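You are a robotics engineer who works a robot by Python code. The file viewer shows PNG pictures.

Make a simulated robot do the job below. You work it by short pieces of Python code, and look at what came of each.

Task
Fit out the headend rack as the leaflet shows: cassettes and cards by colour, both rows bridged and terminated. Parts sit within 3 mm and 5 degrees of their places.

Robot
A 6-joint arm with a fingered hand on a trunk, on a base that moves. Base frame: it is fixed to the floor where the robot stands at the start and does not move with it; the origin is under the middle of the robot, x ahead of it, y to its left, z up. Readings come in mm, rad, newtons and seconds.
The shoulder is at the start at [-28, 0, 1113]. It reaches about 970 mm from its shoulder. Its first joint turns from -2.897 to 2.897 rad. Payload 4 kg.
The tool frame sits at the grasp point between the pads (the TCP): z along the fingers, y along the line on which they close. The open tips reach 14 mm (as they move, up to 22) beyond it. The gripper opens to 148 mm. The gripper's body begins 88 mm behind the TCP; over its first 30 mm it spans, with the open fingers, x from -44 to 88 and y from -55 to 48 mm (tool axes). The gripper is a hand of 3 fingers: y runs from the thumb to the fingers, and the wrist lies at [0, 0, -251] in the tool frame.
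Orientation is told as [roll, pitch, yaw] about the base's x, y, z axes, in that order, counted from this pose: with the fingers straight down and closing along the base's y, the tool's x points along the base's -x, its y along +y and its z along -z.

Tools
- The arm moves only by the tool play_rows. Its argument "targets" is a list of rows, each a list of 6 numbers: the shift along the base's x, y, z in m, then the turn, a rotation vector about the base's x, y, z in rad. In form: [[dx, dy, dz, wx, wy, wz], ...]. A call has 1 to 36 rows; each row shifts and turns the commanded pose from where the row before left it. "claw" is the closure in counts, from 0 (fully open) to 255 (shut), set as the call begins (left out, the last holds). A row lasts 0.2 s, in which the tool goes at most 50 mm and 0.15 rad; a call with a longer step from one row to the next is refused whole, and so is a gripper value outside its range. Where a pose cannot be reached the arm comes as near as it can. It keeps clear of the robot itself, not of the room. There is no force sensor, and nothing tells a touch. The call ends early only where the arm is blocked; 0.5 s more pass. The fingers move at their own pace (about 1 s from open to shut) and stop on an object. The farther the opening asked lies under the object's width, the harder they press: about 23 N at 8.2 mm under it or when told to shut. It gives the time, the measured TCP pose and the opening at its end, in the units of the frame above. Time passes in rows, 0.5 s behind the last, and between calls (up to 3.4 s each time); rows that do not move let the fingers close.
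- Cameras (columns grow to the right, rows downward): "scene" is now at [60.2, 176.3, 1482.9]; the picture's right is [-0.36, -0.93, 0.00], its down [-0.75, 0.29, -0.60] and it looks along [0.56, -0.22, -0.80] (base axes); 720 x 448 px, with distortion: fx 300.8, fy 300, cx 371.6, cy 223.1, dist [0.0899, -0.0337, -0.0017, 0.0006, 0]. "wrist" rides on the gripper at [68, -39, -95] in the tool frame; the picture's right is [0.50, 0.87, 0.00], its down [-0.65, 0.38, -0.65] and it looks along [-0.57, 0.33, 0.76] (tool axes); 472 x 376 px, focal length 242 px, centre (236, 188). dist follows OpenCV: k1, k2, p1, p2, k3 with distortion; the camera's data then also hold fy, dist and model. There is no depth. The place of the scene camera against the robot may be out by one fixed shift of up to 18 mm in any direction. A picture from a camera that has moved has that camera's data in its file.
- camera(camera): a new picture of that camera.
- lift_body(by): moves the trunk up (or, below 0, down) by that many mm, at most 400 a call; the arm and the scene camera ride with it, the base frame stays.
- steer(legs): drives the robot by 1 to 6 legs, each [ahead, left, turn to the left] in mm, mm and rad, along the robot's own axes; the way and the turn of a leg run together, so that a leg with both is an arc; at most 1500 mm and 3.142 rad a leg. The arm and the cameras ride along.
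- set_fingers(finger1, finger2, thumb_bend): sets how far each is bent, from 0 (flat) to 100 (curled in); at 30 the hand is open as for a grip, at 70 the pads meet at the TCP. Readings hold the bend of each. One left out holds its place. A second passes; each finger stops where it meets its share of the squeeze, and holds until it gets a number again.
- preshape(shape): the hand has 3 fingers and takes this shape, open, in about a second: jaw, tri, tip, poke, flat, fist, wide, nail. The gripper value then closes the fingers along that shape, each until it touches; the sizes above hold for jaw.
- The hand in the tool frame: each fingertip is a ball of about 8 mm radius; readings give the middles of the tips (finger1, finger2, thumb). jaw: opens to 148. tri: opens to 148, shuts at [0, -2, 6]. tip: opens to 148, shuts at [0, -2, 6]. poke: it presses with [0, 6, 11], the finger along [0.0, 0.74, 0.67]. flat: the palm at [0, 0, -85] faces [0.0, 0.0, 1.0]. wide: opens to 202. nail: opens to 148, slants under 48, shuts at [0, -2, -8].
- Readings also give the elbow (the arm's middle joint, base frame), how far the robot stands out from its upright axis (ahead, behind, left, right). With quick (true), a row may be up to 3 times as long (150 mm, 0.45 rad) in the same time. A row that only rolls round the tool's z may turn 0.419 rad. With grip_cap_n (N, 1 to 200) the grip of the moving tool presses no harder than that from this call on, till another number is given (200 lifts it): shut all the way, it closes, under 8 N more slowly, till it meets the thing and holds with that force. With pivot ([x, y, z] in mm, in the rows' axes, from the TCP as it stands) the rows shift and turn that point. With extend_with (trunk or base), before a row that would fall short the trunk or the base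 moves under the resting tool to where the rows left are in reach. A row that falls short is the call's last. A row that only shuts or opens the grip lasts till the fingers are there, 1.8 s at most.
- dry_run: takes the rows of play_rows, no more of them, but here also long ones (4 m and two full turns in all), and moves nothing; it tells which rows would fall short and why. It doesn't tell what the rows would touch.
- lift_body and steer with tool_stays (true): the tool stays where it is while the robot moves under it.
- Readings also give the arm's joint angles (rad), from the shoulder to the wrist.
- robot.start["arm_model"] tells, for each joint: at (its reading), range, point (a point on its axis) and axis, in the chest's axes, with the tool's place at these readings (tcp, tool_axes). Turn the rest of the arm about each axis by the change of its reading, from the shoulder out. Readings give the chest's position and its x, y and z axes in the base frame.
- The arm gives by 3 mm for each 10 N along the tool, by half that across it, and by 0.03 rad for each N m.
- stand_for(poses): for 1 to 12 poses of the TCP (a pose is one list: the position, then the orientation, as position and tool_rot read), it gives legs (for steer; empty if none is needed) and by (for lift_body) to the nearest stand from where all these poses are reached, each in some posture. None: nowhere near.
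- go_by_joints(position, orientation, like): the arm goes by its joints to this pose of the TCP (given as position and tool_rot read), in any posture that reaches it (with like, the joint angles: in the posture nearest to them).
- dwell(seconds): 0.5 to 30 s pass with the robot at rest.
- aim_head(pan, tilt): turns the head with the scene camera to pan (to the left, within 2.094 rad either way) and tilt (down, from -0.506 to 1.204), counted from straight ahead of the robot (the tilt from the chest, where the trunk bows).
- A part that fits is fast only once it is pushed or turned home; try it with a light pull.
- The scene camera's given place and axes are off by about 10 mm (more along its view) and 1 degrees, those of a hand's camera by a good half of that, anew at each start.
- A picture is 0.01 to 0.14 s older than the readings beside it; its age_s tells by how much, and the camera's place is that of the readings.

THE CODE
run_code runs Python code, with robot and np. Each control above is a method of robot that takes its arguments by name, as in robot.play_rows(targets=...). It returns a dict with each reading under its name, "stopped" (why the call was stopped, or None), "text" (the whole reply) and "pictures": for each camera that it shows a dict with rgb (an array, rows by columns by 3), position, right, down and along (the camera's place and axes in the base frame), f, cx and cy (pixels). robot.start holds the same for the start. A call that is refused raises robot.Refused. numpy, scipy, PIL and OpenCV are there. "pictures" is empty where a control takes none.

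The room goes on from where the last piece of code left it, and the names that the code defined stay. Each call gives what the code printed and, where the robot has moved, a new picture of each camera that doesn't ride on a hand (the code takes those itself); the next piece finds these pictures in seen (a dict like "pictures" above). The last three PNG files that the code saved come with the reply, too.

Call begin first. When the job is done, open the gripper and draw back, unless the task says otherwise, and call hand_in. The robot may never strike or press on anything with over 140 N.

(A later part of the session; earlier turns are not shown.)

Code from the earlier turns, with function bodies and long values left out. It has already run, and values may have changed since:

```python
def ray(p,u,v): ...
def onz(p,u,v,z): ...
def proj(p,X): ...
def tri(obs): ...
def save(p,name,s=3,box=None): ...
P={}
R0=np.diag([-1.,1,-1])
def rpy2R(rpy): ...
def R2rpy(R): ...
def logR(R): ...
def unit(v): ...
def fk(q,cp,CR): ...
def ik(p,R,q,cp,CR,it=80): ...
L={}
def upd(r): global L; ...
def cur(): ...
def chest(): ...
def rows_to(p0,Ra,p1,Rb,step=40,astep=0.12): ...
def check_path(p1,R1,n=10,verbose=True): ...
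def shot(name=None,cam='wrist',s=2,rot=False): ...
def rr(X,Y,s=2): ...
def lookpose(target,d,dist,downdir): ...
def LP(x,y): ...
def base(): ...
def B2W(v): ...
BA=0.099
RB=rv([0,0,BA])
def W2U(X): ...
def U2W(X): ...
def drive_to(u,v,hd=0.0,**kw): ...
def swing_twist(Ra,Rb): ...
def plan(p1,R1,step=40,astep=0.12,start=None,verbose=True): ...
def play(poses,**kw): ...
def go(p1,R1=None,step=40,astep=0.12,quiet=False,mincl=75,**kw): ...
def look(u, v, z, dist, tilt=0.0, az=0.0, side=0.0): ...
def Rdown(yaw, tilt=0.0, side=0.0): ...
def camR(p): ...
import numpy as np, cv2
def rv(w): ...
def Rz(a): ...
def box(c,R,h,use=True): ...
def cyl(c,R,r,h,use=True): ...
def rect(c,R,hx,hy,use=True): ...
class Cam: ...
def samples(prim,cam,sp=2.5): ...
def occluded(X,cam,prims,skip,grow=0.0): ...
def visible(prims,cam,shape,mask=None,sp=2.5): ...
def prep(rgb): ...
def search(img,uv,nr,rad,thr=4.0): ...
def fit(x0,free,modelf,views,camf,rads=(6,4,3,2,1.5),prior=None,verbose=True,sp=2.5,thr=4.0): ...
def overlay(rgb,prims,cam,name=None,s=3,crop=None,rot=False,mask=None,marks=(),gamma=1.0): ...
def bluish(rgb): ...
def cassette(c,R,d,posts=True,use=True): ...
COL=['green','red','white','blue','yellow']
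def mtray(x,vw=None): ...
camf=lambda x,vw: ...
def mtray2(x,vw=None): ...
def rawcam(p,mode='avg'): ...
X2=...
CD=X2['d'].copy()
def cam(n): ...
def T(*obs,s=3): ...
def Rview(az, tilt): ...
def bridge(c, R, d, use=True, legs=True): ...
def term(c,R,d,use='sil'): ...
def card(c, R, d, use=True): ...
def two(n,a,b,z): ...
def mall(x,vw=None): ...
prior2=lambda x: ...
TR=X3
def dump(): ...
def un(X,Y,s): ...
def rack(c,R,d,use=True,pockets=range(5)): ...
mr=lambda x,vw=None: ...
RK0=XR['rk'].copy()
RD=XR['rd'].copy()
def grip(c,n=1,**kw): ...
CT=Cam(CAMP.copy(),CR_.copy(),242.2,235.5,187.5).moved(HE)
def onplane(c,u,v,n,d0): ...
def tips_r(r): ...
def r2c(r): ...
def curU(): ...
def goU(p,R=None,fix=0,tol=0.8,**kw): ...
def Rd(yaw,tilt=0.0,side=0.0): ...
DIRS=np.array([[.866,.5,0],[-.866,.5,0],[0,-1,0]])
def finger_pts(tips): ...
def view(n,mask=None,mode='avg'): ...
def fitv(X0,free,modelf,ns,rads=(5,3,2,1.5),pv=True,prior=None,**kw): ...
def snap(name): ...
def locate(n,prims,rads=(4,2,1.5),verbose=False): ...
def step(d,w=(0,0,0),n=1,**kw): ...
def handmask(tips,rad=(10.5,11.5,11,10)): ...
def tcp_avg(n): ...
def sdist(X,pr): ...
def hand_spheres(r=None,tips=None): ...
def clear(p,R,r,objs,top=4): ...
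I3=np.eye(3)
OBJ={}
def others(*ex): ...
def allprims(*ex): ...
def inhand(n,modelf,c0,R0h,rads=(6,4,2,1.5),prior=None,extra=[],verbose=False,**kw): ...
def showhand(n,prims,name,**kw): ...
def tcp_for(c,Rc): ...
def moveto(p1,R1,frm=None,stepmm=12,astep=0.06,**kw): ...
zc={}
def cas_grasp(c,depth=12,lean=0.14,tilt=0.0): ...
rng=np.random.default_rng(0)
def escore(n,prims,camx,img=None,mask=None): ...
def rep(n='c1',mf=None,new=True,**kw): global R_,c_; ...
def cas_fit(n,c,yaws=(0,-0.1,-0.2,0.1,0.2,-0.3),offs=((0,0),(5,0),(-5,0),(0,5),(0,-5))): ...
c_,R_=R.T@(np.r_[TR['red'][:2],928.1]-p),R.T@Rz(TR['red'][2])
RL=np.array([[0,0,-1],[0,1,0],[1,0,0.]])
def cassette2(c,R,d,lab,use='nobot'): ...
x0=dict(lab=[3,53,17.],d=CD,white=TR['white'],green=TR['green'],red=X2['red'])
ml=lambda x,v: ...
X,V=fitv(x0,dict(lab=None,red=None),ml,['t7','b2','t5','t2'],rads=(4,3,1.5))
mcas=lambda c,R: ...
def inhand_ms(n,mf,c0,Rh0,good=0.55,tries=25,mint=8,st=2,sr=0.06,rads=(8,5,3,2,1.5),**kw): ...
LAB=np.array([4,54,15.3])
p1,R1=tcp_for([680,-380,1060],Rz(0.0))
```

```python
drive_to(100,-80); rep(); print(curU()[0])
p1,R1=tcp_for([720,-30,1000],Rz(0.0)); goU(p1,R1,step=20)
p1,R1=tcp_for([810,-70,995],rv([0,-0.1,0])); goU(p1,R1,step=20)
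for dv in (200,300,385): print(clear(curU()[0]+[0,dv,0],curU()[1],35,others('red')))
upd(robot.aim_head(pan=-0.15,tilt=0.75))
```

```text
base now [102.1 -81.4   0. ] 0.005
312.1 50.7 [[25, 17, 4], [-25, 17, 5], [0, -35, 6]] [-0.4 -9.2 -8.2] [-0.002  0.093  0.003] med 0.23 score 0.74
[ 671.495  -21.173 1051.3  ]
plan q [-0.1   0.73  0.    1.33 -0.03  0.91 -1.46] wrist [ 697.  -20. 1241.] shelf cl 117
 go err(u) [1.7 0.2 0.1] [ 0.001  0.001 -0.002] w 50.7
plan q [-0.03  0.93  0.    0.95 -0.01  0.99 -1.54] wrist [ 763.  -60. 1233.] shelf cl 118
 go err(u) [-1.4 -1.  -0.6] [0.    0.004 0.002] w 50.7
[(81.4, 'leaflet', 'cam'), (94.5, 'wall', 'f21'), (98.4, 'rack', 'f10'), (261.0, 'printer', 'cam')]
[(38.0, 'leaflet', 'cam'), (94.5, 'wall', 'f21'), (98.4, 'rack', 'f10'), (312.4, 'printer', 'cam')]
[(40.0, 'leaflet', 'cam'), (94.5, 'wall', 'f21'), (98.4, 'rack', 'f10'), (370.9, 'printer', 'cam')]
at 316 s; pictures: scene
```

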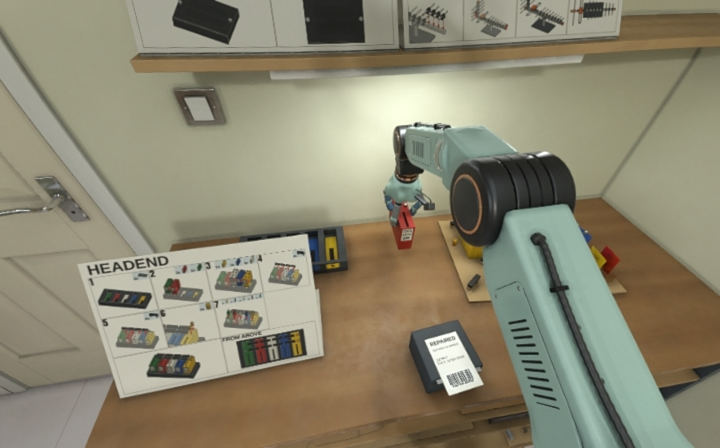

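```python
step([8,0,0]); drive_to(103,120); print(curU()[0]); drive_to(103,310); print(curU()[0]); drive_to(113,310); print(curU()[0])
rep()
def rkfit(n,extra,known=[],rads=(4,2,1.5)):
    """rack pose relative to the hand -> TCP pose in the rack's (bench) frame; extra: prims fixed in the tool frame (occluders)"""
    p,R=tcp_avg(n); occ=[(k,p+R@c,R@Rr,h+1.5,False) for k,c,Rr,h,u in extra if k!='rect']
    return locate(n,OBJ['rack']+known+occ,rads=rads)
pp,RR,inf=rkfit('c1',mcas(c_,R_)); print(pp,tcp_avg('c1')[0],inf); print('cassette',pp+RR@c_,logR(RR@R_))
overlay(P['c1']['rgb'],OBJ['rack']+mcas(pp+RR@c_,RR@R_),Cam(pp+RR@CT.o,RR@CT.R,CT.f,CT.cx,CT.cy),'a.png',mask=handmask(P['c1']['tips']),s=2.5,rot=True);
```

```text
base now [103.9 123.3   0. ] -0.008
[819.719 137.654 986.8  ]
base now [102.3 308.    0. ] -0.003
[818.2  326.73 985.4 ]
base now [115.8 308.1   0. ] 0.002
[829.213 329.355 986.2  ]
322.3 50.7 [[25, 17, 4], [-25, 17, 5], [0, -35, 6]] [-0.4 -9.4 -8.1] [-0.003  0.099 -0.001] med 0.2 score 0.73
[828.943 327.744 985.913] [829.886 328.526 986.054] {'n': 239, 'med': 0.1440835974133249, 'inl': 0.9079497907949791, 'sd': array([0.299, 0.321, 0.206, 0.002, 0.001, 0.001])}
cassette [827.818 318.342 993.939] [ 0.005 -0.092  0.007]
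at 322 s; pictures: scene, a.png
```

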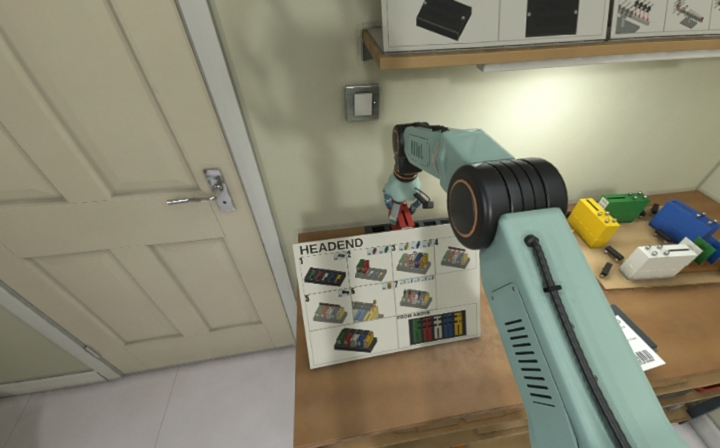

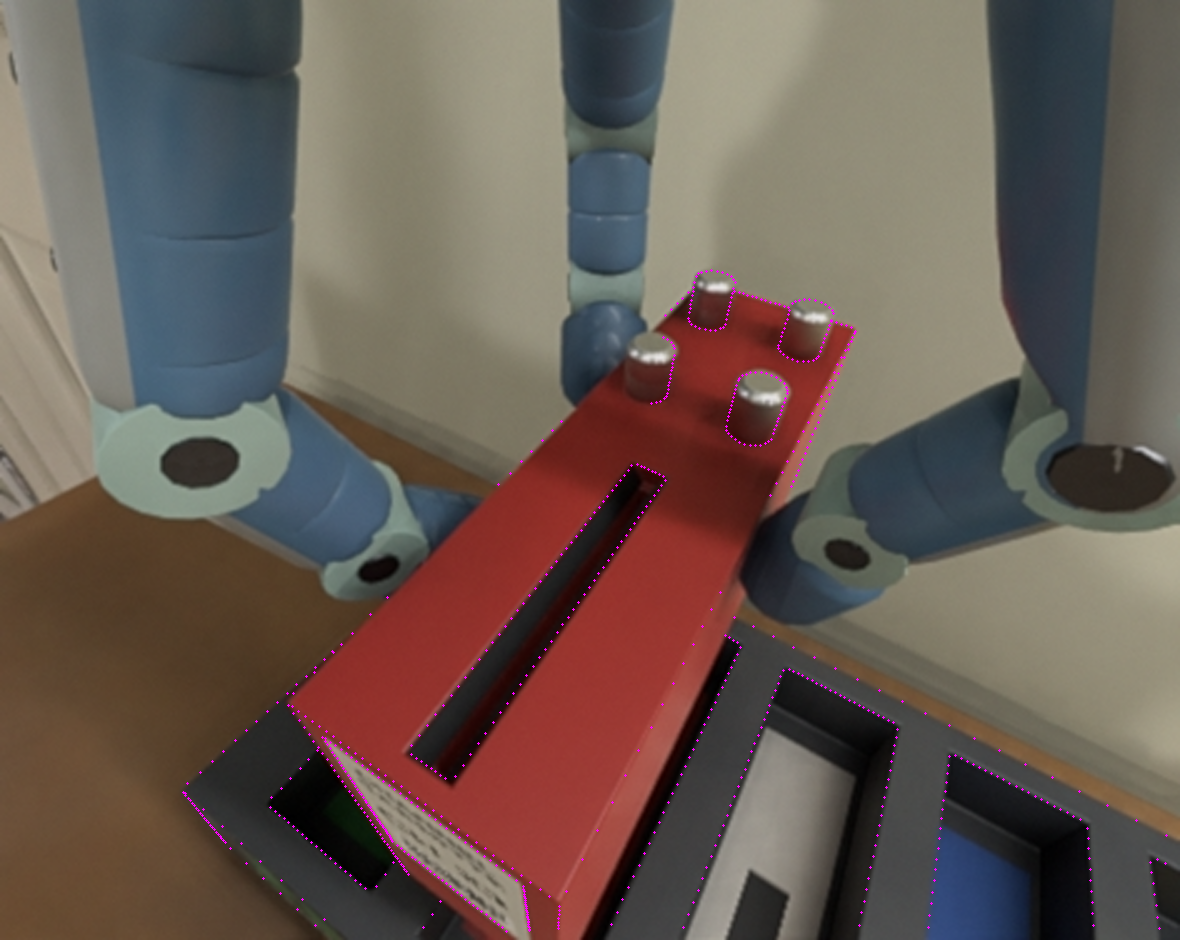

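```python
def rack2(x,v=None):
    c=x['rk'][:3];R=Rz(x['rk'][3]); o=rack(c,R,x['rd'])
    if v is not None and v['n']=='c1':
        p,Rr=tcp_avg('c1'); o+=[(k,p+Rr@cc,Rr@R2,h+2,False) for k,cc,R2,h,u in mcas(c_,R_) if k!='rect']
    return o
XR,V=fitv(dict(rk=RK0,rd=RD),dict(rk=None,rd=None),rack2,['r0','r1','r2','g0','g7','g1','c1'],rads=(3,2,1.5)); print(XR['rk'],XR['rd'])
XR['rd'][5]=58
XR,V=fitv(XR,dict(rk=None,rd=[0,1,2,3,4]),rack2,['r0','r1','r2','g0','g7','g1','c1'],rads=(2,1.5)); print(XR['rk'],XR['rd'])
RK0=XR['rk'].copy(); RD=XR['rd'].copy(); OBJ['rack']=rack(RK0[:3],Rz(RK0[3]),RD)
print('floor');T(('r2',593,424),('g0',*un(451,409,2)),('r1',*un(835,608,3)));T(('r2',584,541),('g0',*un(404,489,2)))
```

```text
fit n 3013 med 0.15 inl 0.95
[833.274 257.325 867.011  -0.004] [ 75.332 159.113  44.577  65.22   20.544  57.797]
fit n 3013 med 0.16 inl 0.95
[833.553 257.89  866.527  -0.004] [ 75.55  159.617  44.643  65.409  20.613  58.   ]
floor
[887.7 158.3 843.5] [[0.7, -0.3], [0.5, 0.9], [0.6, -0.2]]
[838.1 147.7 842.3] [[0.0, -0.0], [0.1, 0.0]]
at 322 s; pictures: none, as the robot has not moved
```

```python
RKR=Rz(RK0[3]); 
def pocket(c,z): i=COL.index(c); X=RK0[:3]+RKR@[0,(2-i)*58,0]; X[2]=z; return X
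placed={}
def known(): return [p for v in placed.values() for p in v]
def see_cas(c,**kw):
    global pp,RR
    rep(**kw); pp,RR,inf=rkfit('c1',mcas(c_,R_),known()); top=pp+RR@c_; Rw=RR@R_; bot=top+Rw@[0,0,-100]; pk=pocket(c,0)
    print('   top',(top-pk).round(1),'bottom',(bot-pk).round(1),'rot',logR(Rw@RKR.T),'rack n',inf['n'],round(inf['med'],2),'read-seen',(tcp_avg('c1')[0]-pp).round(1)); return top,Rw
def cas_to(c,z,**kw):
    p1,R1=tcp_for(pocket(c,z),RKR); moveto(p1,R1,(pp,RR),**kw)
see_cas('red',new=False); cas_to('red',975,stepmm=6,astep=0.03); see_cas('red'); cas_to('red',971,stepmm=4); see_cas('red')
step([0,0,-10],n=4); see_cas('red')
```

```text
322.3 50.7 [[25, 17, 4], [-25, 17, 5], [0, -35, 6]] [-0.4 -9.4 -8.1] [-0.003  0.099 -0.001] med 0.2 score 0.73
   top [ -5.5   3.6 993.9] bottom [  3.7   4.  894.3] rot [ 0.004 -0.092  0.009] rack n 239 0.17 read-seen [ 0.5 -0.3  0.2]
323.6 50.7 [[25, 17, 4], [-25, 17, 5], [0, -35, 6]] [-0.4 -9.3 -8.1] [-0.005  0.095  0.005] med 0.21 score 0.74
   top [  0.1  -0.1 974.5] bottom [  0.7   0.2 874.5] rot [ 0.004 -0.005 -0.003] rack n 221 0.18 read-seen [-0.8 -0.1 -0.1]
324.3 50.7 [[25, 17, 4], [-25, 17, 5], [0, -35, 6]] [-0.4 -9.2 -8.1] [-0.005  0.094  0.005] med 0.22 score 0.75
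   top [  0.5  -0.  971.6] bottom [  0.2  -0.2 871.6] rot [-0.002  0.003 -0.003] rack n 199 0.2 read-seen [ 0.1  0.3 -0.2]
325.6 50.8 [[26, 17, 5], [-25, 17, 5], [0, -35, 6]] [-0.2 -9.4 -8.1] [-0.004  0.094 -0.005] med 0.21 score 0.74
   top [  0.3   0.1 961.1] bottom [  0.   -0.3 861.1] rot [-0.004  0.003  0.007] rack n 190 0.13 read-seen [-0.1  0.3  0.3]
at 326 s; pictures: scene
```

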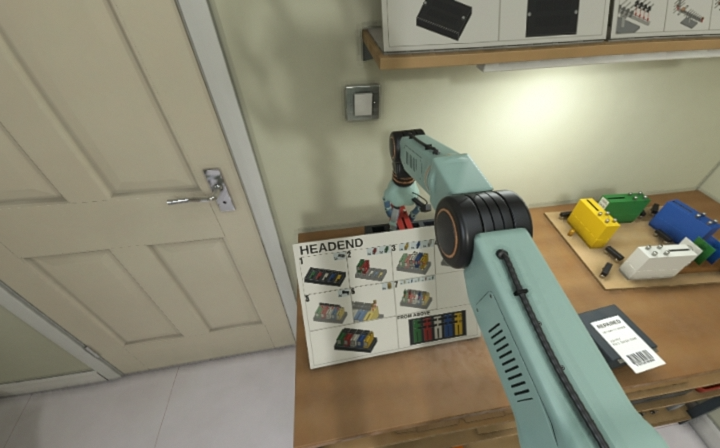

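```python
for d in (8,7,4,4,3):
    z0=(pp+RR@c_)[2]; step([0,0,-d],n=3); top,Rw=see_cas('red')
    if z0-top[2]<d*0.4: break
```

```text
326.4 50.8 [[26, 17, 5], [-25, 17, 5], [0, -35, 6]] [-0.3 -9.4 -8.1] [-0.005  0.096 -0.004] med 0.21 score 0.75
   top [  0.6   0.1 954.1] bottom [  0.1  -0.2 854.1] rot [-0.003  0.005  0.006] rack n 193 0.21 read-seen [-0.6 -0.1  0.7]
327.3 50.8 [[24, 17, 5], [-25, 17, 5], [0, -35, 6]] [-0.2 -9.4 -8.1] [-0.004  0.096 -0.004] med 0.22 score 0.74
   top [  0.5   0.5 946.6] bottom [  0.1  -0.1 846.6] rot [-0.006  0.004  0.005] rack n 190 0.16 read-seen [0.1 0.4 0.3]
328.1 50.8 [[24, 17, 5], [-25, 17, 5], [0, -35, 6]] [-0.3 -9.4 -8.1] [-0.009  0.095  0.001] med 0.22 score 0.73
   top [ -0.2  -0.1 942.6] bottom [ -0.7  -0.3 842.6] rot [-0.002  0.005 -0.001] rack n 191 0.19 read-seen [-0.3 -1.3  0.6]
329.0 51.2 [[24, 17, 5], [-25, 17, 5], [0, -35, 6]] [-0.4 -9.5 -8.7] [-0.009  0.096  0.001] med 0.2 score 0.75
   top [ -0.5  -0.1 940.9] bottom [ -0.7  -0.2 840.9] rot [-0.001  0.002 -0.001] rack n 225 0.2 read-seen [-0.  -0.3  0.1]
329.8 50.9 [[24, 18, 5], [-25, 17, 5], [0, -35, 6]] [-0.7 -9.5 -9.8] [-0.011  0.097  0.003] med 0.21 score 0.74
   top [ -0.3   0.3 941.2] bottom [ -0.3   0.2 841.2] rot [-0.001  0.001 -0.002] rack n 224 0.17 read-seen [-0.  -1.1  0.5]
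at 330 s; pictures: scene
```

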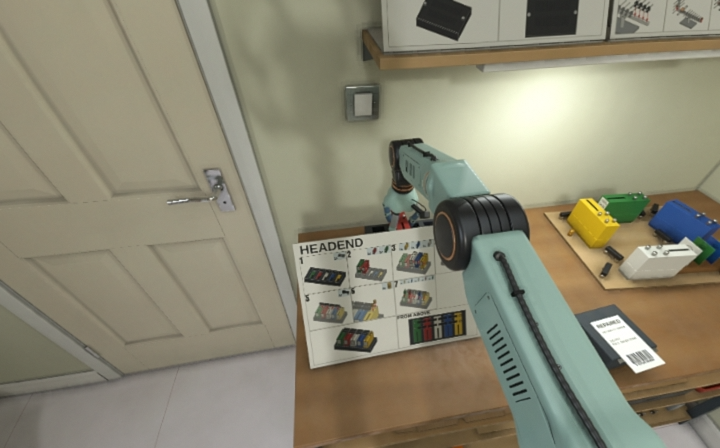

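```python
step([0,0,5],n=2); see_cas('red'); step([0,0,3],n=2); see_cas('red')
```

```text
330.3 50.9 [[25, 17, 5], [-25, 17, 5], [0, -35, 6]] [-0.6 -9.5 -9. ] [-0.012  0.094  0.003] med 0.2 score 0.73
   top [ -0.2   0.3 941.2] bottom [ -0.4   0.3 841.2] rot [ 0.001  0.003 -0.001] rack n 192 0.17 read-seen [ 0.1 -0.3 -0.8]
331.2 50.7 [[25, 17, 5], [-25, 16, 6], [0, -35, 6]] [-0.1 -9.7 -7.3] [-0.009  0.093  0.002] med 0.2 score 0.73
   top [ -0.1   0.3 941.2] bottom [ -0.5   0.2 841.2] rot [-0.001  0.004 -0.001] rack n 192 0.18 read-seen [ 0.1 -0.3  0.3]
at 331 s; pictures: scene
```

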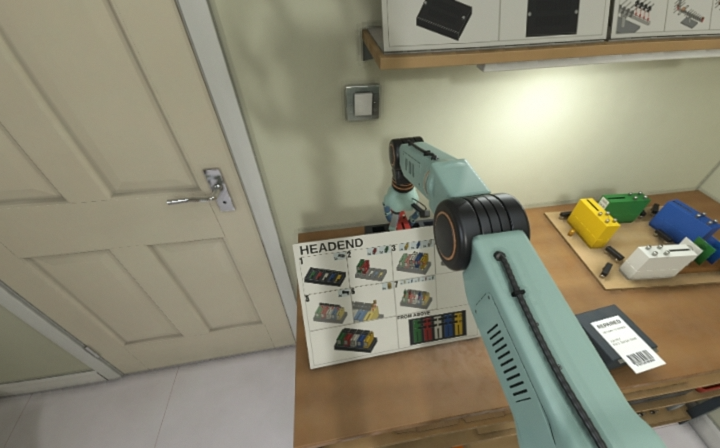

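```python
step([0,0,-2.5]); grip(r2c(47),3); step([0,0,45],n=4)
ZC=941.2
placed['red']=cassette2(pocket('red',ZC),RKR,CD,LAB); OBJ['red']=placed['red']
shot('d0',s=2,rot=True); pp,RR,inf=locate('d0',OBJ['rack']+known()); print(pp,tcp_avg('d0')[0],inf['med'])
goU([820,curU()[0][1],1000],Rd(0,0.2)); print(clear(*curU(),47,others()))
upd(robot.steer(legs=[[-12,-200,0]])); drive_to(100,-80)
goU([700,-70,1030],Rd(-0.8,0.1)); drive_to(100,-432); drive_to(114,-432)
for tl in (0.08,0.12,0.15):
    p,R=cas_grasp('green',depth=14,lean=0.12,tilt=tl); print(tl,clear(p,R,48,others('green'))); plan(U2W(p),RB@R)
```

```text
[835.262 325.579 977.997] [835.378 324.969 977.349] 0.3044210408158149
plan q [-0.02  0.9   0.    0.98 -0.01  0.99 -1.54] wrist [ 770.  325. 1246.] shelf cl 104
 go err(u) [0.5 0.2 0. ] [ 0.005 -0.005 -0.001] w 77.6
[(38.1, 'red', 'f10'), (48.1, 'leaflet', 'cam'), (81.3, 'wall', 'f21'), (110.9, 'rack', 'f10')]
base now [100.3 -82.2   0. ] -0.007
plan q [-0.02  0.62  0.    1.42 -0.    0.93 -0.75] wrist [ 675.  -70. 1279.] shelf cl 100
 go err(u) [ 1.2 -2.8 -1. ] [-0. -0. -0.] w 77.6
base now [  97.1 -427.2    0. ] -0.004
base now [ 119.1 -432.2    0. ] 0.005
0.08 [(53.4, 'yellow', 'f11'), (56.7, 'wall', 'f11'), (74.3, 'tray', 'th0'), (81.1, 'blue', 'f20')]
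NO PLAN [-0.03  0.84  0.    1.12 -0.06  1.01 -2.96] 18.2
0.12 [(53.4, 'yellow', 'f11'), (58.6, 'wall', 'f11'), (72.8, 'tray', 'th0'), (80.4, 'blue', 'f20')]
plan q [-0.04  1.3   0.    0.38 -0.13  1.28  0.15] wrist [ 829. -402. 1169.] shelf cl 100
0.15 [(53.3, 'yellow', 'f11'), (60.0, 'wall', 'f11'), (71.6, 'tray', 'th0'), (79.9, 'blue', 'f20')]
plan q [-0.04  1.22  0.    0.55 -0.14  1.16  0.17] wrist [ 822. -402. 1168.] shelf cl 100
at 348 s; pictures: scene, d0.png
```

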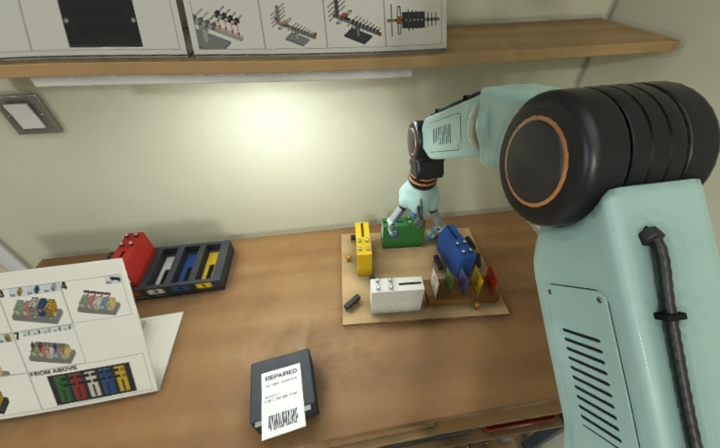

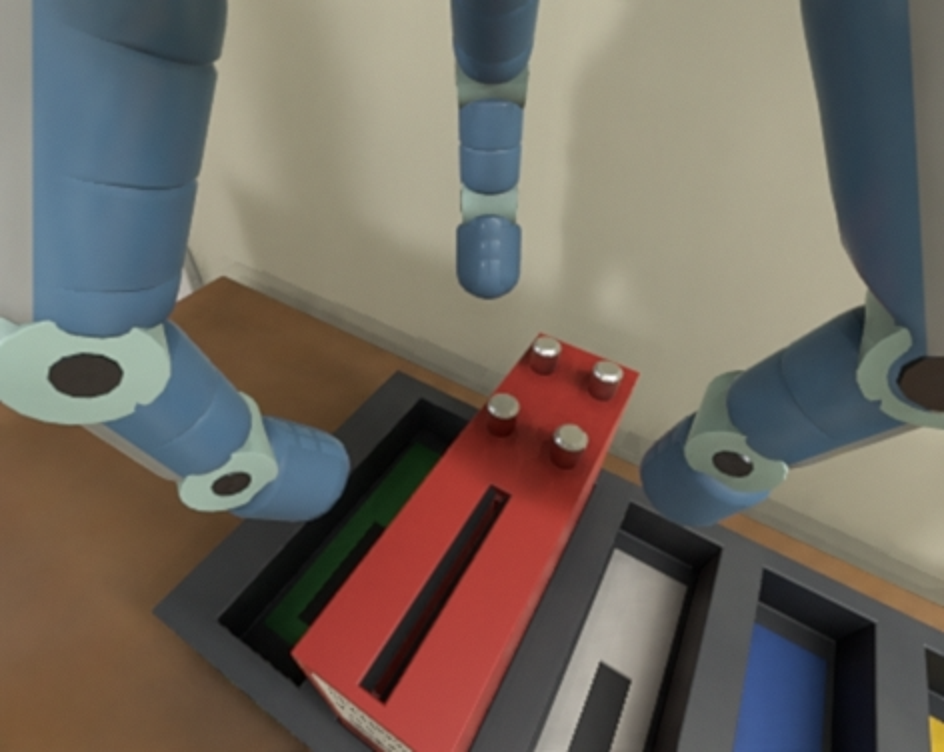

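```python
def approach_cas(c,p,R,ropen=48,hov=45):
    global c_,R_
    grip(r2c(ropen)); goU(p+[0,0,hov],R,step=25); snap('c0')
    old=np.array(TR[c]); cas_fit('c0',c); return tcp_avg('c0')
def grab_cas(c,depth,lean,tilt=0.0,claw=171):
    global c_,R_
    p,R=cas_grasp(c,depth,lean,tilt); frm=approach_cas(c,p,R)
    p,R=cas_grasp(c,depth,lean,tilt); print(clear(p,R,48,others(c),3))
    moveto(p+[0,0,25],R,frm); step([0,0,-25],n=3)
    c_,R_=R.T@(np.r_[TR[c][:2],zc.get(c,928.1)]-p),R.T@Rz(TR[c][2])
    grip(claw,5); rep(); step([0,0,8],n=3); rep()
p,R=cas_grasp('green',15,0.0,0.16); pl=plan(U2W(p+[0,0,45]),RB@R)
grab_cas('green',15,0.0,0.16)
```

```text
plan q [0.01 1.13 0.   0.61 0.   1.17 0.07] wrist [ 817. -433. 1213.] shelf cl 96
plan q [0.01 1.14 0.   0.59 0.   1.18 0.07] wrist [ 817. -433. 1213.] shelf cl 96
 go err(u) [-1.4 -2.2 -0.8] [-0.005  0.005 -0.004] w 79.8
green [ 848.922 -432.988   -1.642] score 0.74
[(58.3, 'yellow', 'f11'), (61.3, 'wall', 'f11'), (70.2, 'tray', 'th0')]
354.0 51.0 [[24, 18, 4], [-22, 16, 4], [0, -36, 6]] [ 0.8 -8.4 -9.3] [ 0.066 -0.02  -0.002] med 0.24 score 0.71
355.1 48.4 [[27, 18, 7], [-26, 18, 6], [0, -35, 7]] [-0.1 -8.3 -0.2] [ 0.078 -0.023 -0.   ] med 0.33 score 0.65
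at 355 s; pictures: scene
```

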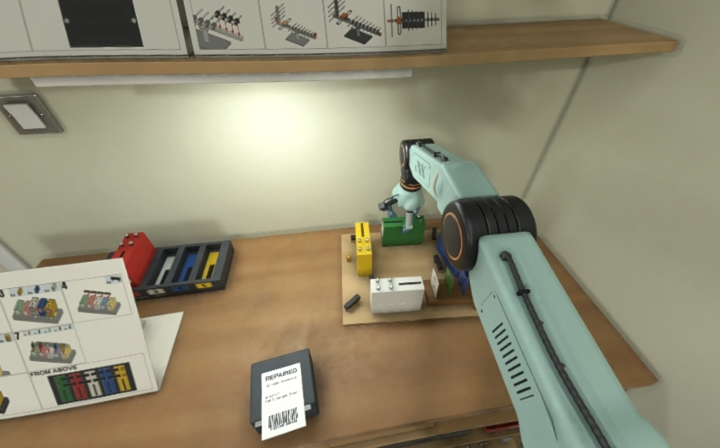

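```python
grip(r2c(47),4); step([0,0,30],n=3)
grab_cas('green',17,0.0,0.16,claw=184)
```

```text
plan q [0.01 1.15 0.   0.58 0.   1.18 0.07] wrist [ 817. -434. 1211.] shelf cl 136
 go err(u) [-0.9 -0.5  0.6] [ 0.005 -0.002 -0.001] w 79.5
green [ 857.86  -434.11    -1.638] score 0.78
[(52.6, 'wall', 'f11'), (62.2, 'yellow', 'f11'), (68.2, 'tray', 'th0')]
363.3 47.2 [[14, 13, 1], [-14, 14, 1], [0, -36, 6]] [ 1.8 -3.2 -7.7] [ 0.241 -0.01  -0.002] med 0.2 score 0.48
364.5 46.2 [[14, 13, 2], [-14, 13, 2], [0, -37, 6]] [ 1.4 -1.3  0.4] [ 0.312 -0.014 -0.004] med 0.24 score 0.51
at 365 s; pictures: scene
```

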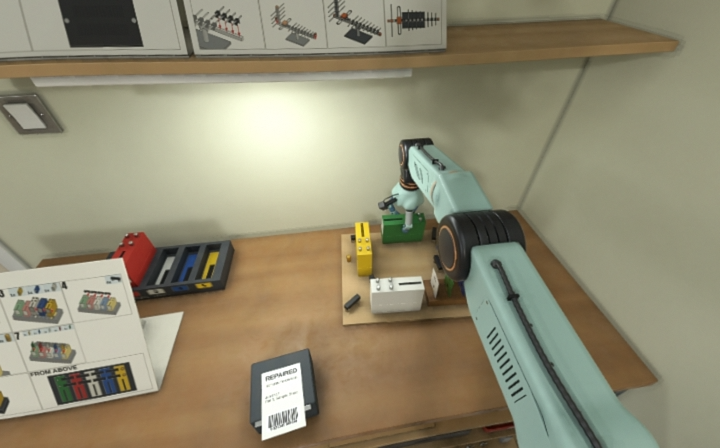

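```python
showhand('c1',mcas(c_,R_),'a.png',s=2.5); print(L['text']); print(curU()[0]-p,logR(curU()[1]@R.T)); save(seen['scene'],'b.png',6,box=(340,150,480,270))
```

```text
time_s: 364.5
position: [903.5, -347.2, 924.9]
tool_rot: [0.158, 0.008, -1.536]
width: 46.2
shape: jaw
bend: [66.0, 66.0, 55.0]
fingertips: [[14.2, 13.0, 2.4], [-13.7, 13.0, 2.1], [0.1, -37.3, 6.2]]
joint angles: [0.01, 1.255, 0.0, 0.461, 0.002, 1.187, 0.059]
elbow: [521.0, -384.4, 1213.9]
joints allow a turn about the tool's z of: [2.793, -2.967]
trunk travel left (down, up): [-310.0, 7.0]
robot x, y, heading: [161.2, -418.3, 0.104]
stands out: [789.0, 260.0, 346.0, 260.0]
chest position: [119.4, -421.0, 1165.6]
chest axes: [[0.9913, 0.1036, -0.0807], [-0.104, 0.9946, 0.0], [0.0802, 0.0084, 0.9967]]
head pan, tilt: [-0.15, 0.75]
[ 8.275 -2.148  4.399] [-0.003  0.002  0.007]
at 365 s; pictures: a.png, b.png
```

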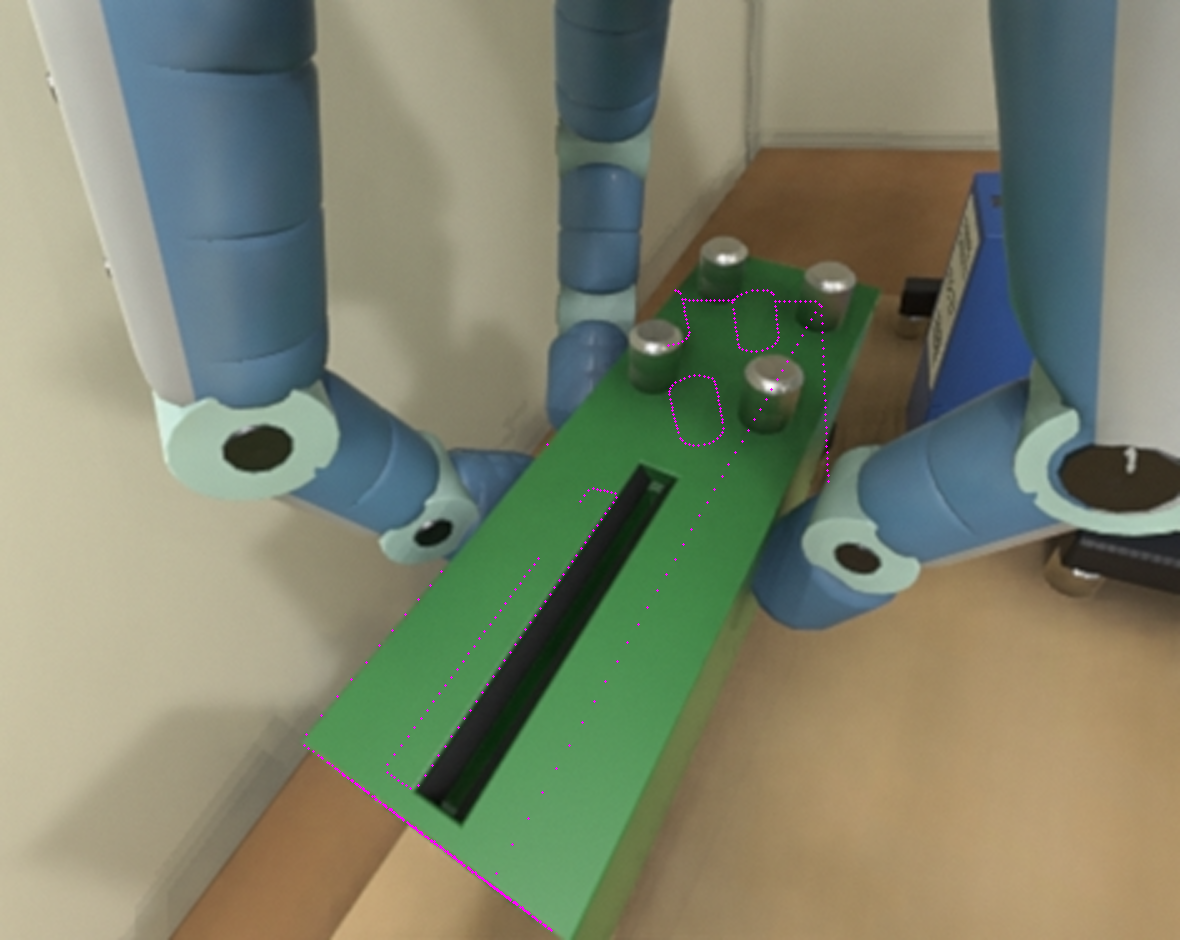

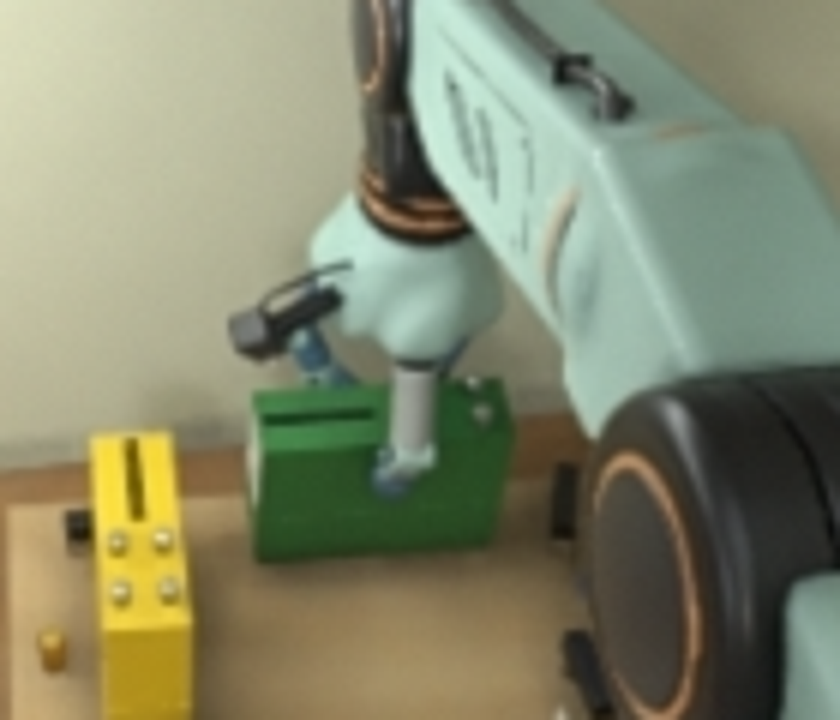

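```python
def inhand_ms(n,mf,c0,Rh0,good=0.69,tries=40,mint=8,st=2.5,sr=0.06,rads=(8,5,3,2,1.5),alts=None,**kw):
    best=None
    if alts is None:
        w=logR(Rh0@R0.T); alts=[(np.array([0,y,z]),rv([0,w[1],0])@R0) for y,z in ((-10,c0[2]),(-13,-10))]
    inits=[(c0,Rh0)]+list(alts)
    for i in range(tries):
        if i<len(inits): c,R=inits[i]
        else:
            b=(best[1][0],best[1][1]) if (best and i%2) else inits[rng.integers(len(inits))]
            c=b[0]+rng.normal(size=3)*st; R=b[1]@rv(rng.normal(size=3)*sr*np.array([.8,.8,1.3]))
        try: o=inhand(n,mf,c,R,rads=rads if i else rads[1:],**kw)
        except Exception as e: o=None
        if o is not None:
            o[2]['score']=sc=escore(n,mf(o[0],o[1]),CT)
            if best is None or sc>best[0]: best=(sc,o)
            if best[0]>good and i>=mint: break
    return best[1]
rep(new=False); showhand('c1',mcas(c_,R_),'a.png',s=2)
pa,Ra=tcp_avg('c1'); print('world',pa+Ra@c_,logR(Ra@R_@Rz(TR['green'][2]).T))
```

```text
364.5 46.2 [[14, 13, 2], [-14, 13, 2], [0, -37, 6]] [  1.5 -11.6 -12.3] [ 0.038 -0.012 -0.006] med 0.27 score 0.71
world [ 852.318 -432.9    935.763] [-0.011 -0.12   0.007]
at 365 s; pictures: a.png
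```

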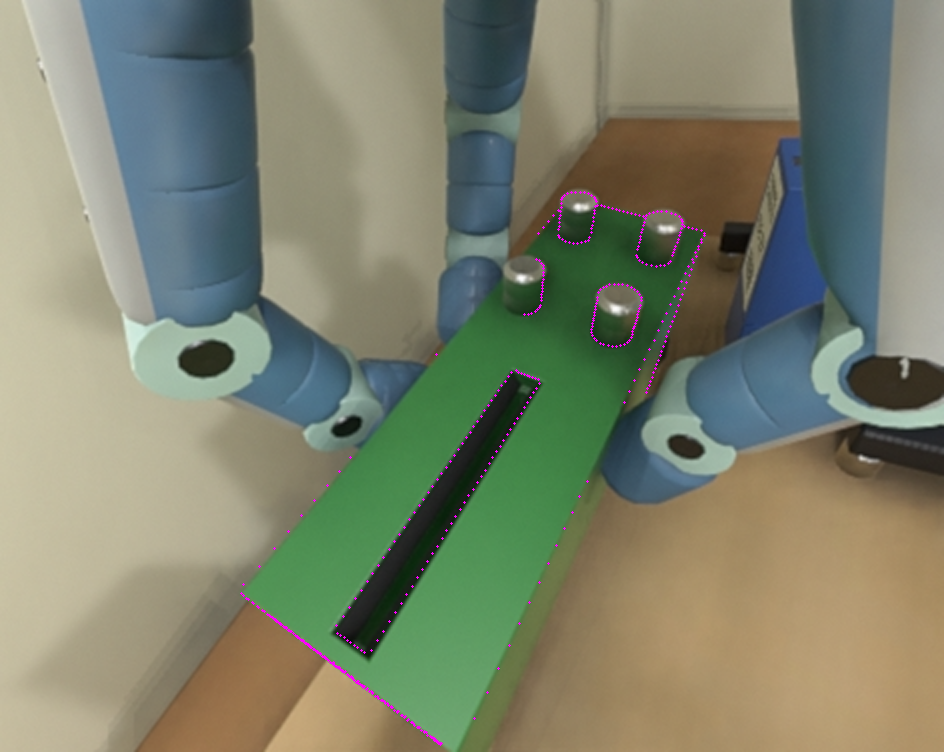

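```python
def setdown_cas(c,xy,yaw,ztop=928.1):
    p1,R1=tcp_for(np.r_[xy,ztop+12],Rz(yaw)); moveto(p1,R1,tcp_avg('c1'),stepmm=12,astep=0.04); rep()
    pa,Ra=tcp_avg('c1'); print('world',pa+Ra@c_,logR(Ra@R_@Rz(yaw).T))
    p1,R1=tcp_for(np.r_[xy,ztop-0.5],Rz(yaw)); moveto(p1,R1,(pa,Ra),stepmm=4)
    grip(r2c(50),3); step([0,0,35],n=3); TR[c]=np.r_[xy,yaw]; zc[c]=ztop
step([0,0,6]); snap('c1'); setdown_cas('green',[772,-428],-1.6)
grab_cas('green',12,0.13,claw=172)
```

```text
367.4 46.2 [[14, 15, 1], [-12, 15, 1], [0, -36, 6]] [  1.6 -10.4 -12.1] [ 0.017 -0.021 -0.004] med 0.24 score 0.67
world [ 772.86  -427.568  938.981] [-0.016 -0.021 -0.001]
plan q [-0.05  0.97  0.    0.93 -0.14  1.18  0.14] wrist [ 782. -395. 1216.] shelf cl 125
 go err(u) [-0.8 -0.8  0.2] [-0.     0.003 -0.001] w 80.1
green [ 772.194 -427.46    -1.604] score 0.75
[(43.2, 'yellow', 'f11'), (54.1, 'blue', 'f20'), (64.1, 'card_white', 'th0')]
376.4 51.2 [[25, 17, 5], [-25, 17, 5], [0, -34, 6]] [-1.1 -9.3 -5.2] [-0.015  0.13  -0.006] med 0.24 score 0.73
377.5 50.7 [[25, 17, 5], [-24, 16, 5], [-1, -36, 6]] [ -1.1 -10.4  -4.4] [-0.016  0.128 -0.001] med 0.26 score 0.72
at 378 s; pictures: scene
```

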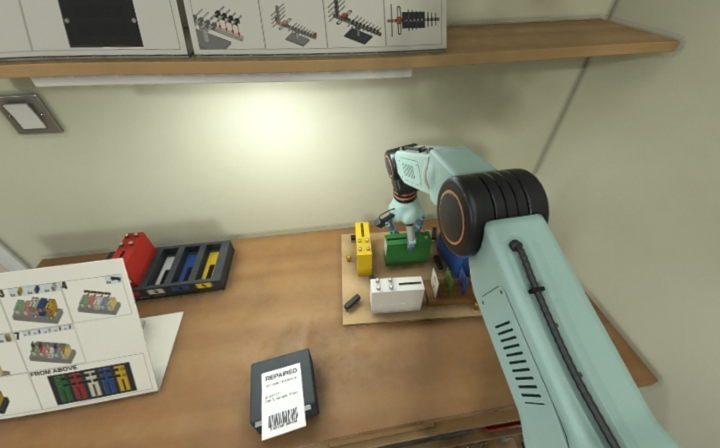

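```python
def shelf_cl(X):
    d=np.hypot(max(0,750-X[0]),max(0,1375-X[2])); d=np.hypot(d,max(0,X[1]-470))
    d2=np.hypot(max(0,767-X[0]),max(0,1352-X[2])); d2=np.hypot(d2,max(0,X[1]-225,-560-X[1]))
    return min(d,d2)
_src=r'''
def plan(p1,R1,step=40,astep=0.12,start=None,verbose=True):
    if start is None: p0,Ra=cur(); qs=np.array(L['joint angles'])
    else: p0,Ra,qs=start
    p1=np.array(p1,float); sw,tw=swing_twist(Ra,R1)
    for t in sorted([tw,tw-2*np.pi,tw+2*np.pi],key=abs)[:2]:
        n=int(max(1,np.ceil(np.linalg.norm(p1-p0)/step),np.ceil(np.hypot(np.linalg.norm(sw),t)/astep)))
        q=qs.copy(); poses=[(p0,Ra)]; ok=True; arm=[]
        for s in np.linspace(0,1,n+1)[1:]:
            pp=p0+(p1-p0)*s; RR=rv(sw*s)@Ra@rv([0,0,t*s]); poses.append((pp,RR))
            qn,e=ik(pp,RR,q,*chest(),it=200)
            if e>1.5 or np.abs(qn-q).max()>0.6 or qn[3]<0.33: ok=False; break
            q=qn; arm.append(fk(q,*chest())[2])
        if ok:
            cl=min(shelf_cl(W2U(pts[2]+(pts[4]-pts[2])*s)) for pts in arm for s in np.linspace(0,1,6))
            if verbose: print('plan q',q.round(2),'wrist',W2U(arm[-1][4]).round(),'shelf cl',round(cl))
            return poses,q,cl
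    if verbose: print('NO PLAN',q.round(2),round(e,1))
    return None
'''
exec(_src)
held=None   # (name, model function)
def held_pts():
    if held is None: return np.zeros((0,3))
    out=[]
    for k,c,R,h,u in held[1](c_,R_):
        if k=='rect': continue
        g=np.stack(np.meshgrid(*[np.linspace(-1,1,max(2,int(x/4)+1)) for x in h]),-1).reshape(-1,3); g=g[np.abs(g).max(1)>0.99]
        out.append(c+(g*h)@R.T)
    return np.concatenate(out)
def r_now(): return float(np.mean([t@e for t,e in zip(np.array(L['fingertips']),DIRS)]))
def path_clear(poses,ignore=()):
    """poses in the bench frame"""
    C,Rr,N=hand_spheres(r_now()); H=held_pts(); C=np.vstack([C,H]); Rr=np.r_[Rr,np.zeros(len(H))]; N=N+['held']*len(H)
    X=np.concatenate([p+C@R.T for p,R in poses]); RA=np.tile(Rr,len(poses)); best=(1e9,)
    for nm,prims in OBJ.items():
        if nm in ignore or (held and nm==held[0]): continue
        d=np.min([sdist(X,pr) for pr in prims if pr[0]!='rect'],0)-RA; j=d.argmin()
        if d[j]<best[0]: best=(round(float(d[j]),1),nm,N[j%len(C)],j//len(C))
    return best
def mv(p,R=None,minc=6,step=25,astep=0.1,ignore=(),mincl=70,quiet=False):
    R=curU()[1] if R is None else R
    pl=plan(U2W(p),RB@R,step,astep,verbose=False)
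    if pl is None: plan(U2W(p),RB@R,step,astep); raise RuntimeError('no plan')
    fine=plan(U2W(p),RB@R,min(step,12),min(astep,0.08),verbose=False) or pl
    b=path_clear([(W2U(a),RB.T@b) for a,b in fine[0][1:]],ignore)
    if not quiet: print('mv',np.round(p),'q',pl[1].round(2),'shelf',round(pl[2]),'clear',b)
    if pl[2]<mincl or b[0]<minc: raise RuntimeError('too near: %s %s'%(pl[2],b))
    r=play(pl[0])
    if r.get('stopped'): raise RuntimeError('stopped')
def walk(u,v,hd=0.0,minc=12):
    o,Rb=base(); o=W2U(o); h0=L['robot x, y, heading'][2]-BA; p,R=curU(); poses=[]
    for s in np.linspace(0,1,25)[1:]:
        dR=Rz((hd-h0)*s); poses.append((o+(np.array([u,v,0])-o)*s+dR@(p-o),dR@R))
    b=path_clear(poses); print('walk',(u,v,hd),'clear',b,end=' ')
    if b[0]<minc: raise RuntimeError('walk too near')
    drive_to(u,v,hd)
OBJ['bench']=[box([662,-150,810],I3,[296,780,12],False)]
held=('green',mcas)
mv(*tcp_for([765,-427,975],Rz(-1.6)))
mv(*tcp_for([720,-420,990],Rz(-1.6)))
mv(*tcp_for([715,-420,1055],rv([0,-0.12,0])@Rz(-1.6)))
mv(*tcp_for([680,-400,1058],Rz(0)),astep=0.08); rep()
walk(100,-80); mv(*tcp_for([720,-50,1000],Rz(0.0))); mv(*tcp_for([820,-70,995],rv([0,-0.1,0])))
walk(103,220); rep()
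```

```text
mv [ 775. -427.  970.] q [-0.05  0.96  0.    0.94 -0.14  1.19  0.14] shelf 125 clear (21.1, 'br2', 'held', np.int64(0))
mv [ 730. -420.  985.] q [-0.06  0.79  0.    1.22 -0.15  1.08  0.17] shelf 122 clear (26.2, 'card_white', 'held', np.int64(4))
mv [ 726. -420. 1052.] q [-0.07  0.62  0.    1.35 -0.17  1.01  0.19] shelf 85 clear (27.4, 'card_white', 'held', np.int64(0))
mv [ 679. -390. 1053.] q [-0.08  0.48  0.    1.59 -0.04  0.87 -1.46] shelf 87 clear (28.7, 'white', 'held', np.int64(13))
385.1 50.4 [[25, 17, 5], [-24, 16, 5], [0, -36, 6]] [ -1.  -10.4  -3.9] [-0.021  0.126 -0.006] med 0.39 score 0.71
walk (100, -80, 0.0) clear (25.8, 'white', 'held', np.int64(6)) base now [ 96.9 -78.    0. ] 0.006
mv [720. -40. 996.] q [-0.07  0.7   0.    1.37 -0.05  0.87 -1.46] shelf 132 clear (86.0, 'bench', 'held', np.int64(6))
mv [820. -60. 991.] q [-0.03  0.94  0.    0.92 -0.04  0.97 -1.5 ] shelf 116 clear (64.4, 'wall', 'held', np.int64(8))
walk (103, 220, 0.0) clear (29.2, 'rack', 'held', np.int64(15)) base now [108.4 216.4   0. ] -0.002
395.4 50.2 [[25, 17, 5], [-24, 16, 5], [0, -34, 6]] [ -1.1 -10.2  -3.9] [-0.015  0.131 -0.005] med 0.2 score 0.72
at 395 s; pictures: scene
```

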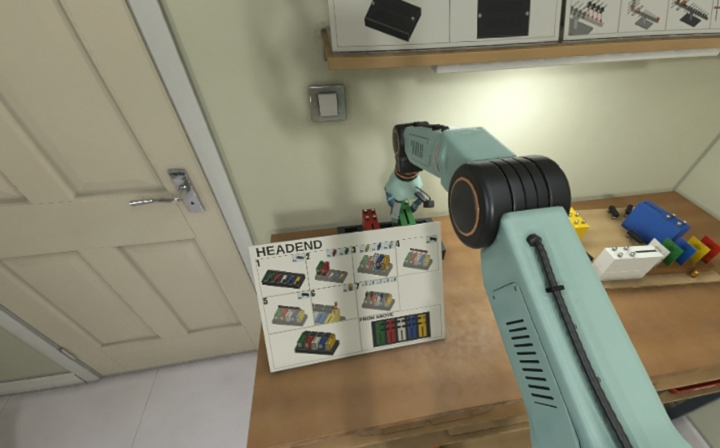

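```python
mv(*tcp_for([812,240,1066],rv([0,-0.2,0])))
walk(106,360,minc=8); print(curU()[0])
mv(*tcp_for([815,376,1066],rv([0,-0.2,0])))
mv(*tcp_for([826,376,1000],rv([0,-0.05,0])),step=12)
walk(115,360,minc=8)
see_cas('green'); cas_to('green',975,stepmm=6,astep=0.03); see_cas('green'); cas_to('green',971,stepmm=4); see_cas('green')
```

```text
mv [ 812.  250. 1062.] q [-0.05  0.74  0.    1.13 -0.05  0.86 -1.49] shelf 70 clear (38.8, 'rack', 'held', np.int64(0))
walk (106, 360, 0.0) clear (22.8, 'red', 'held', np.int64(12)) base now [105.1 367.8   0. ] -0.002
[ 810.191  398.875 1062.4  ]
mv [ 815.  386. 1062.] q [-0.04  0.76  0.    1.1  -0.04  0.88 -1.51] shelf 78 clear (29.6, 'red', 'held', np.int64(1))
mv [826. 386. 996.] q [-0.03  0.99  0.    0.81 -0.03  1.08 -1.52] shelf 85 clear (20.1, 'red', 'held', np.int64(5))
walk (115, 360, 0.0) clear (13.0, 'red', 'held', np.int64(23)) base now [113.9 361.7   0. ] 0.004
402.1 50.3 [[25, 16, 5], [-26, 16, 5], [0, -36, 6]] [ -1.1 -10.2  -3.8] [-0.017  0.126 -0.005] med 0.24 score 0.69
   top [   2.1   -5.1 1000.6] bottom [  7.8  -4.9 900.7] rot [ 0.002 -0.057  0.007] rack n 261 0.23 read-seen [ 0.3 -1.2  0.1]
403.6 49.7 [[26, 15, 5], [-26, 15, 5], [0, -36, 6]] [ -1.1 -10.3  -3.7] [-0.011  0.134 -0.005] med 0.23 score 0.68
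   top [ -0.3   1.4 975.2] bottom [ -1.    0.4 875.2] rot [-0.01   0.007 -0.001] rack n 215 0.28 read-seen [-0.3  0.   0.4]
404.5 49.7 [[25, 15, 5], [-26, 16, 5], [0, -36, 6]] [ -1.1 -10.3  -3.6] [-0.009  0.131 -0.005] med 0.23 score 0.69
   top [ -0.1  -0.7 970.9] bottom [  0.5  -0.4 870.9] rot [ 0.003 -0.006 -0.   ] rack n 202 0.29 read-seen [-0.7  0.2 -0.7]
at 404 s; pictures: scene
```

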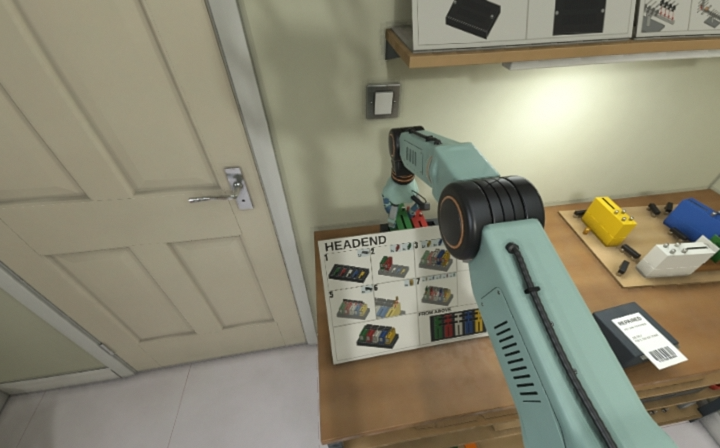

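```python
step([0,0.5,-10],n=4); see_cas('green'); cas_to('green',951,stepmm=3); see_cas('green')
showhand('c1',mcas(c_,R_),'a.png',s=2.5);
```

```text
405.8 50.2 [[26, 15, 5], [-26, 16, 5], [0, -36, 6]] [ -1.1 -10.4  -3.6] [-0.01   0.131 -0.005] med 0.23 score 0.71
   top [  0.8  -0.7 959.7] bottom [  1.2  -0.4 859.7] rot [ 0.004 -0.005 -0.002] rack n 196 0.31 read-seen [-0.7 -0.6 -0.4]
406.8 50.4 [[26, 15, 5], [-26, 16, 5], [0, -36, 6]] [ -1.1 -10.3  -3.6] [-0.007  0.129 -0.005] med 0.21 score 0.71
   top [ -0.6   0.8 951.6] bottom [ -0.5   0.3 851.6] rot [-0.005 -0.001 -0.002] rack n 196 0.36 read-seen [ 0.6 -0.2 -0.2]
at 407 s; pictures: scene, a.png
```

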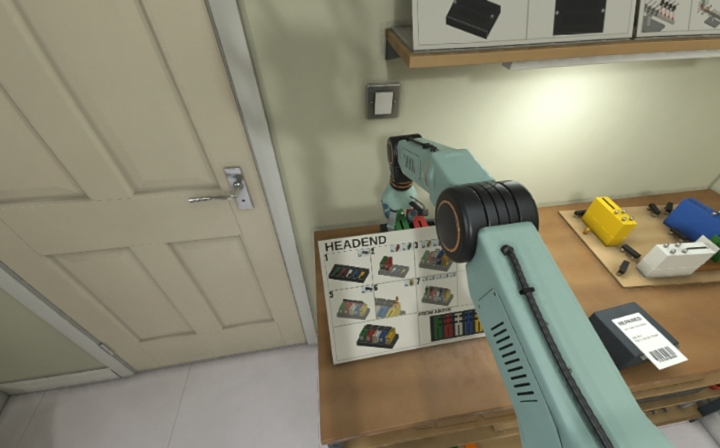

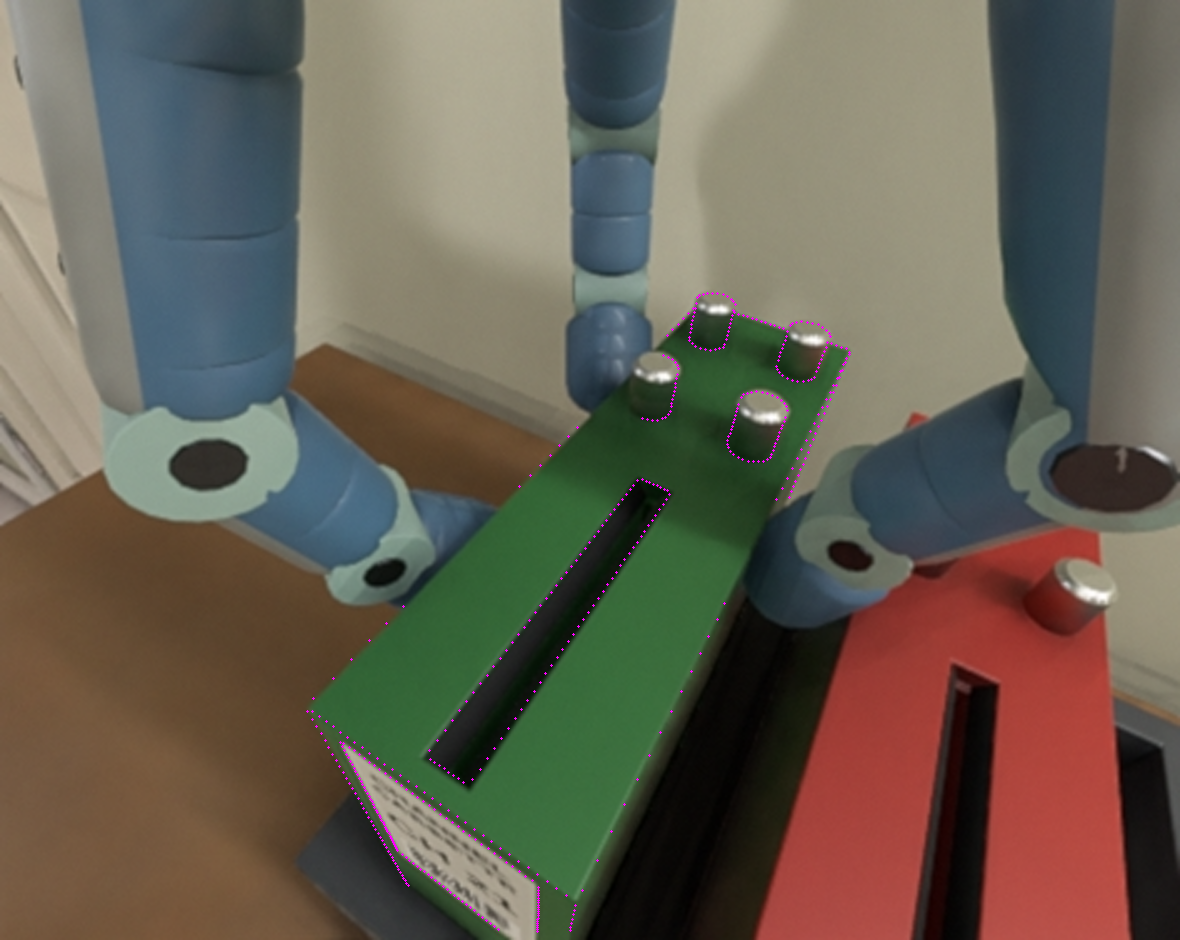

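```python
def fit_placed(n,c,z0=ZC):
    """6-dof fit of a cassette near its pocket, with the hand located on the rack"""
    global pp,RR
    occ=[(k,cc,R2,h+1,False) for k,cc,R2,h,u in mcas(pocket(c,z0+3),RKR) if k!='rect']
    pp,RR,inf=locate(n,OBJ['rack']+[p for k,v in placed.items() if k!=c for p in v]+occ)
    o=inhand_ms(n,mcas,RR.T@(pocket(c,z0)-pp),RR.T@RKR,alts=[(RR.T@(pocket(c,z0+dz)-pp),RR.T@RKR) for dz in (4,9)],sr=0.02,tries=14)
    top=pp+RR@o[0]; print(c,'top',(top-pocket(c,0)).round(1),logR(RR@o[1]@RKR.T),'score',round(o[2]['score'],2),'read-seen',(tcp_avg(n)[0]-pp).round(1)); return top
grip(r2c(39.5),4); held=None; snap('d0'); fit_placed('d0','green'); print(L['fingertips'])
step([0,0,35],n=4); snap('d0'); fit_placed('d0','green')
```

```text
green top [ -0.4   0.2 941.1] [-0.002  0.003  0.001] score 0.72 read-seen [ 0.6 -0.3 -0.2]
[[34.9, 20.0, 5.9], [-33.9, 19.1, 4.9], [0.2, -38.5, 5.6]]
green top [ -0.5   0.1 941.2] [0.002 0.003 0.002] score 0.79 read-seen [0.1 0.4 0.3]
at 410 s; pictures: scene
```

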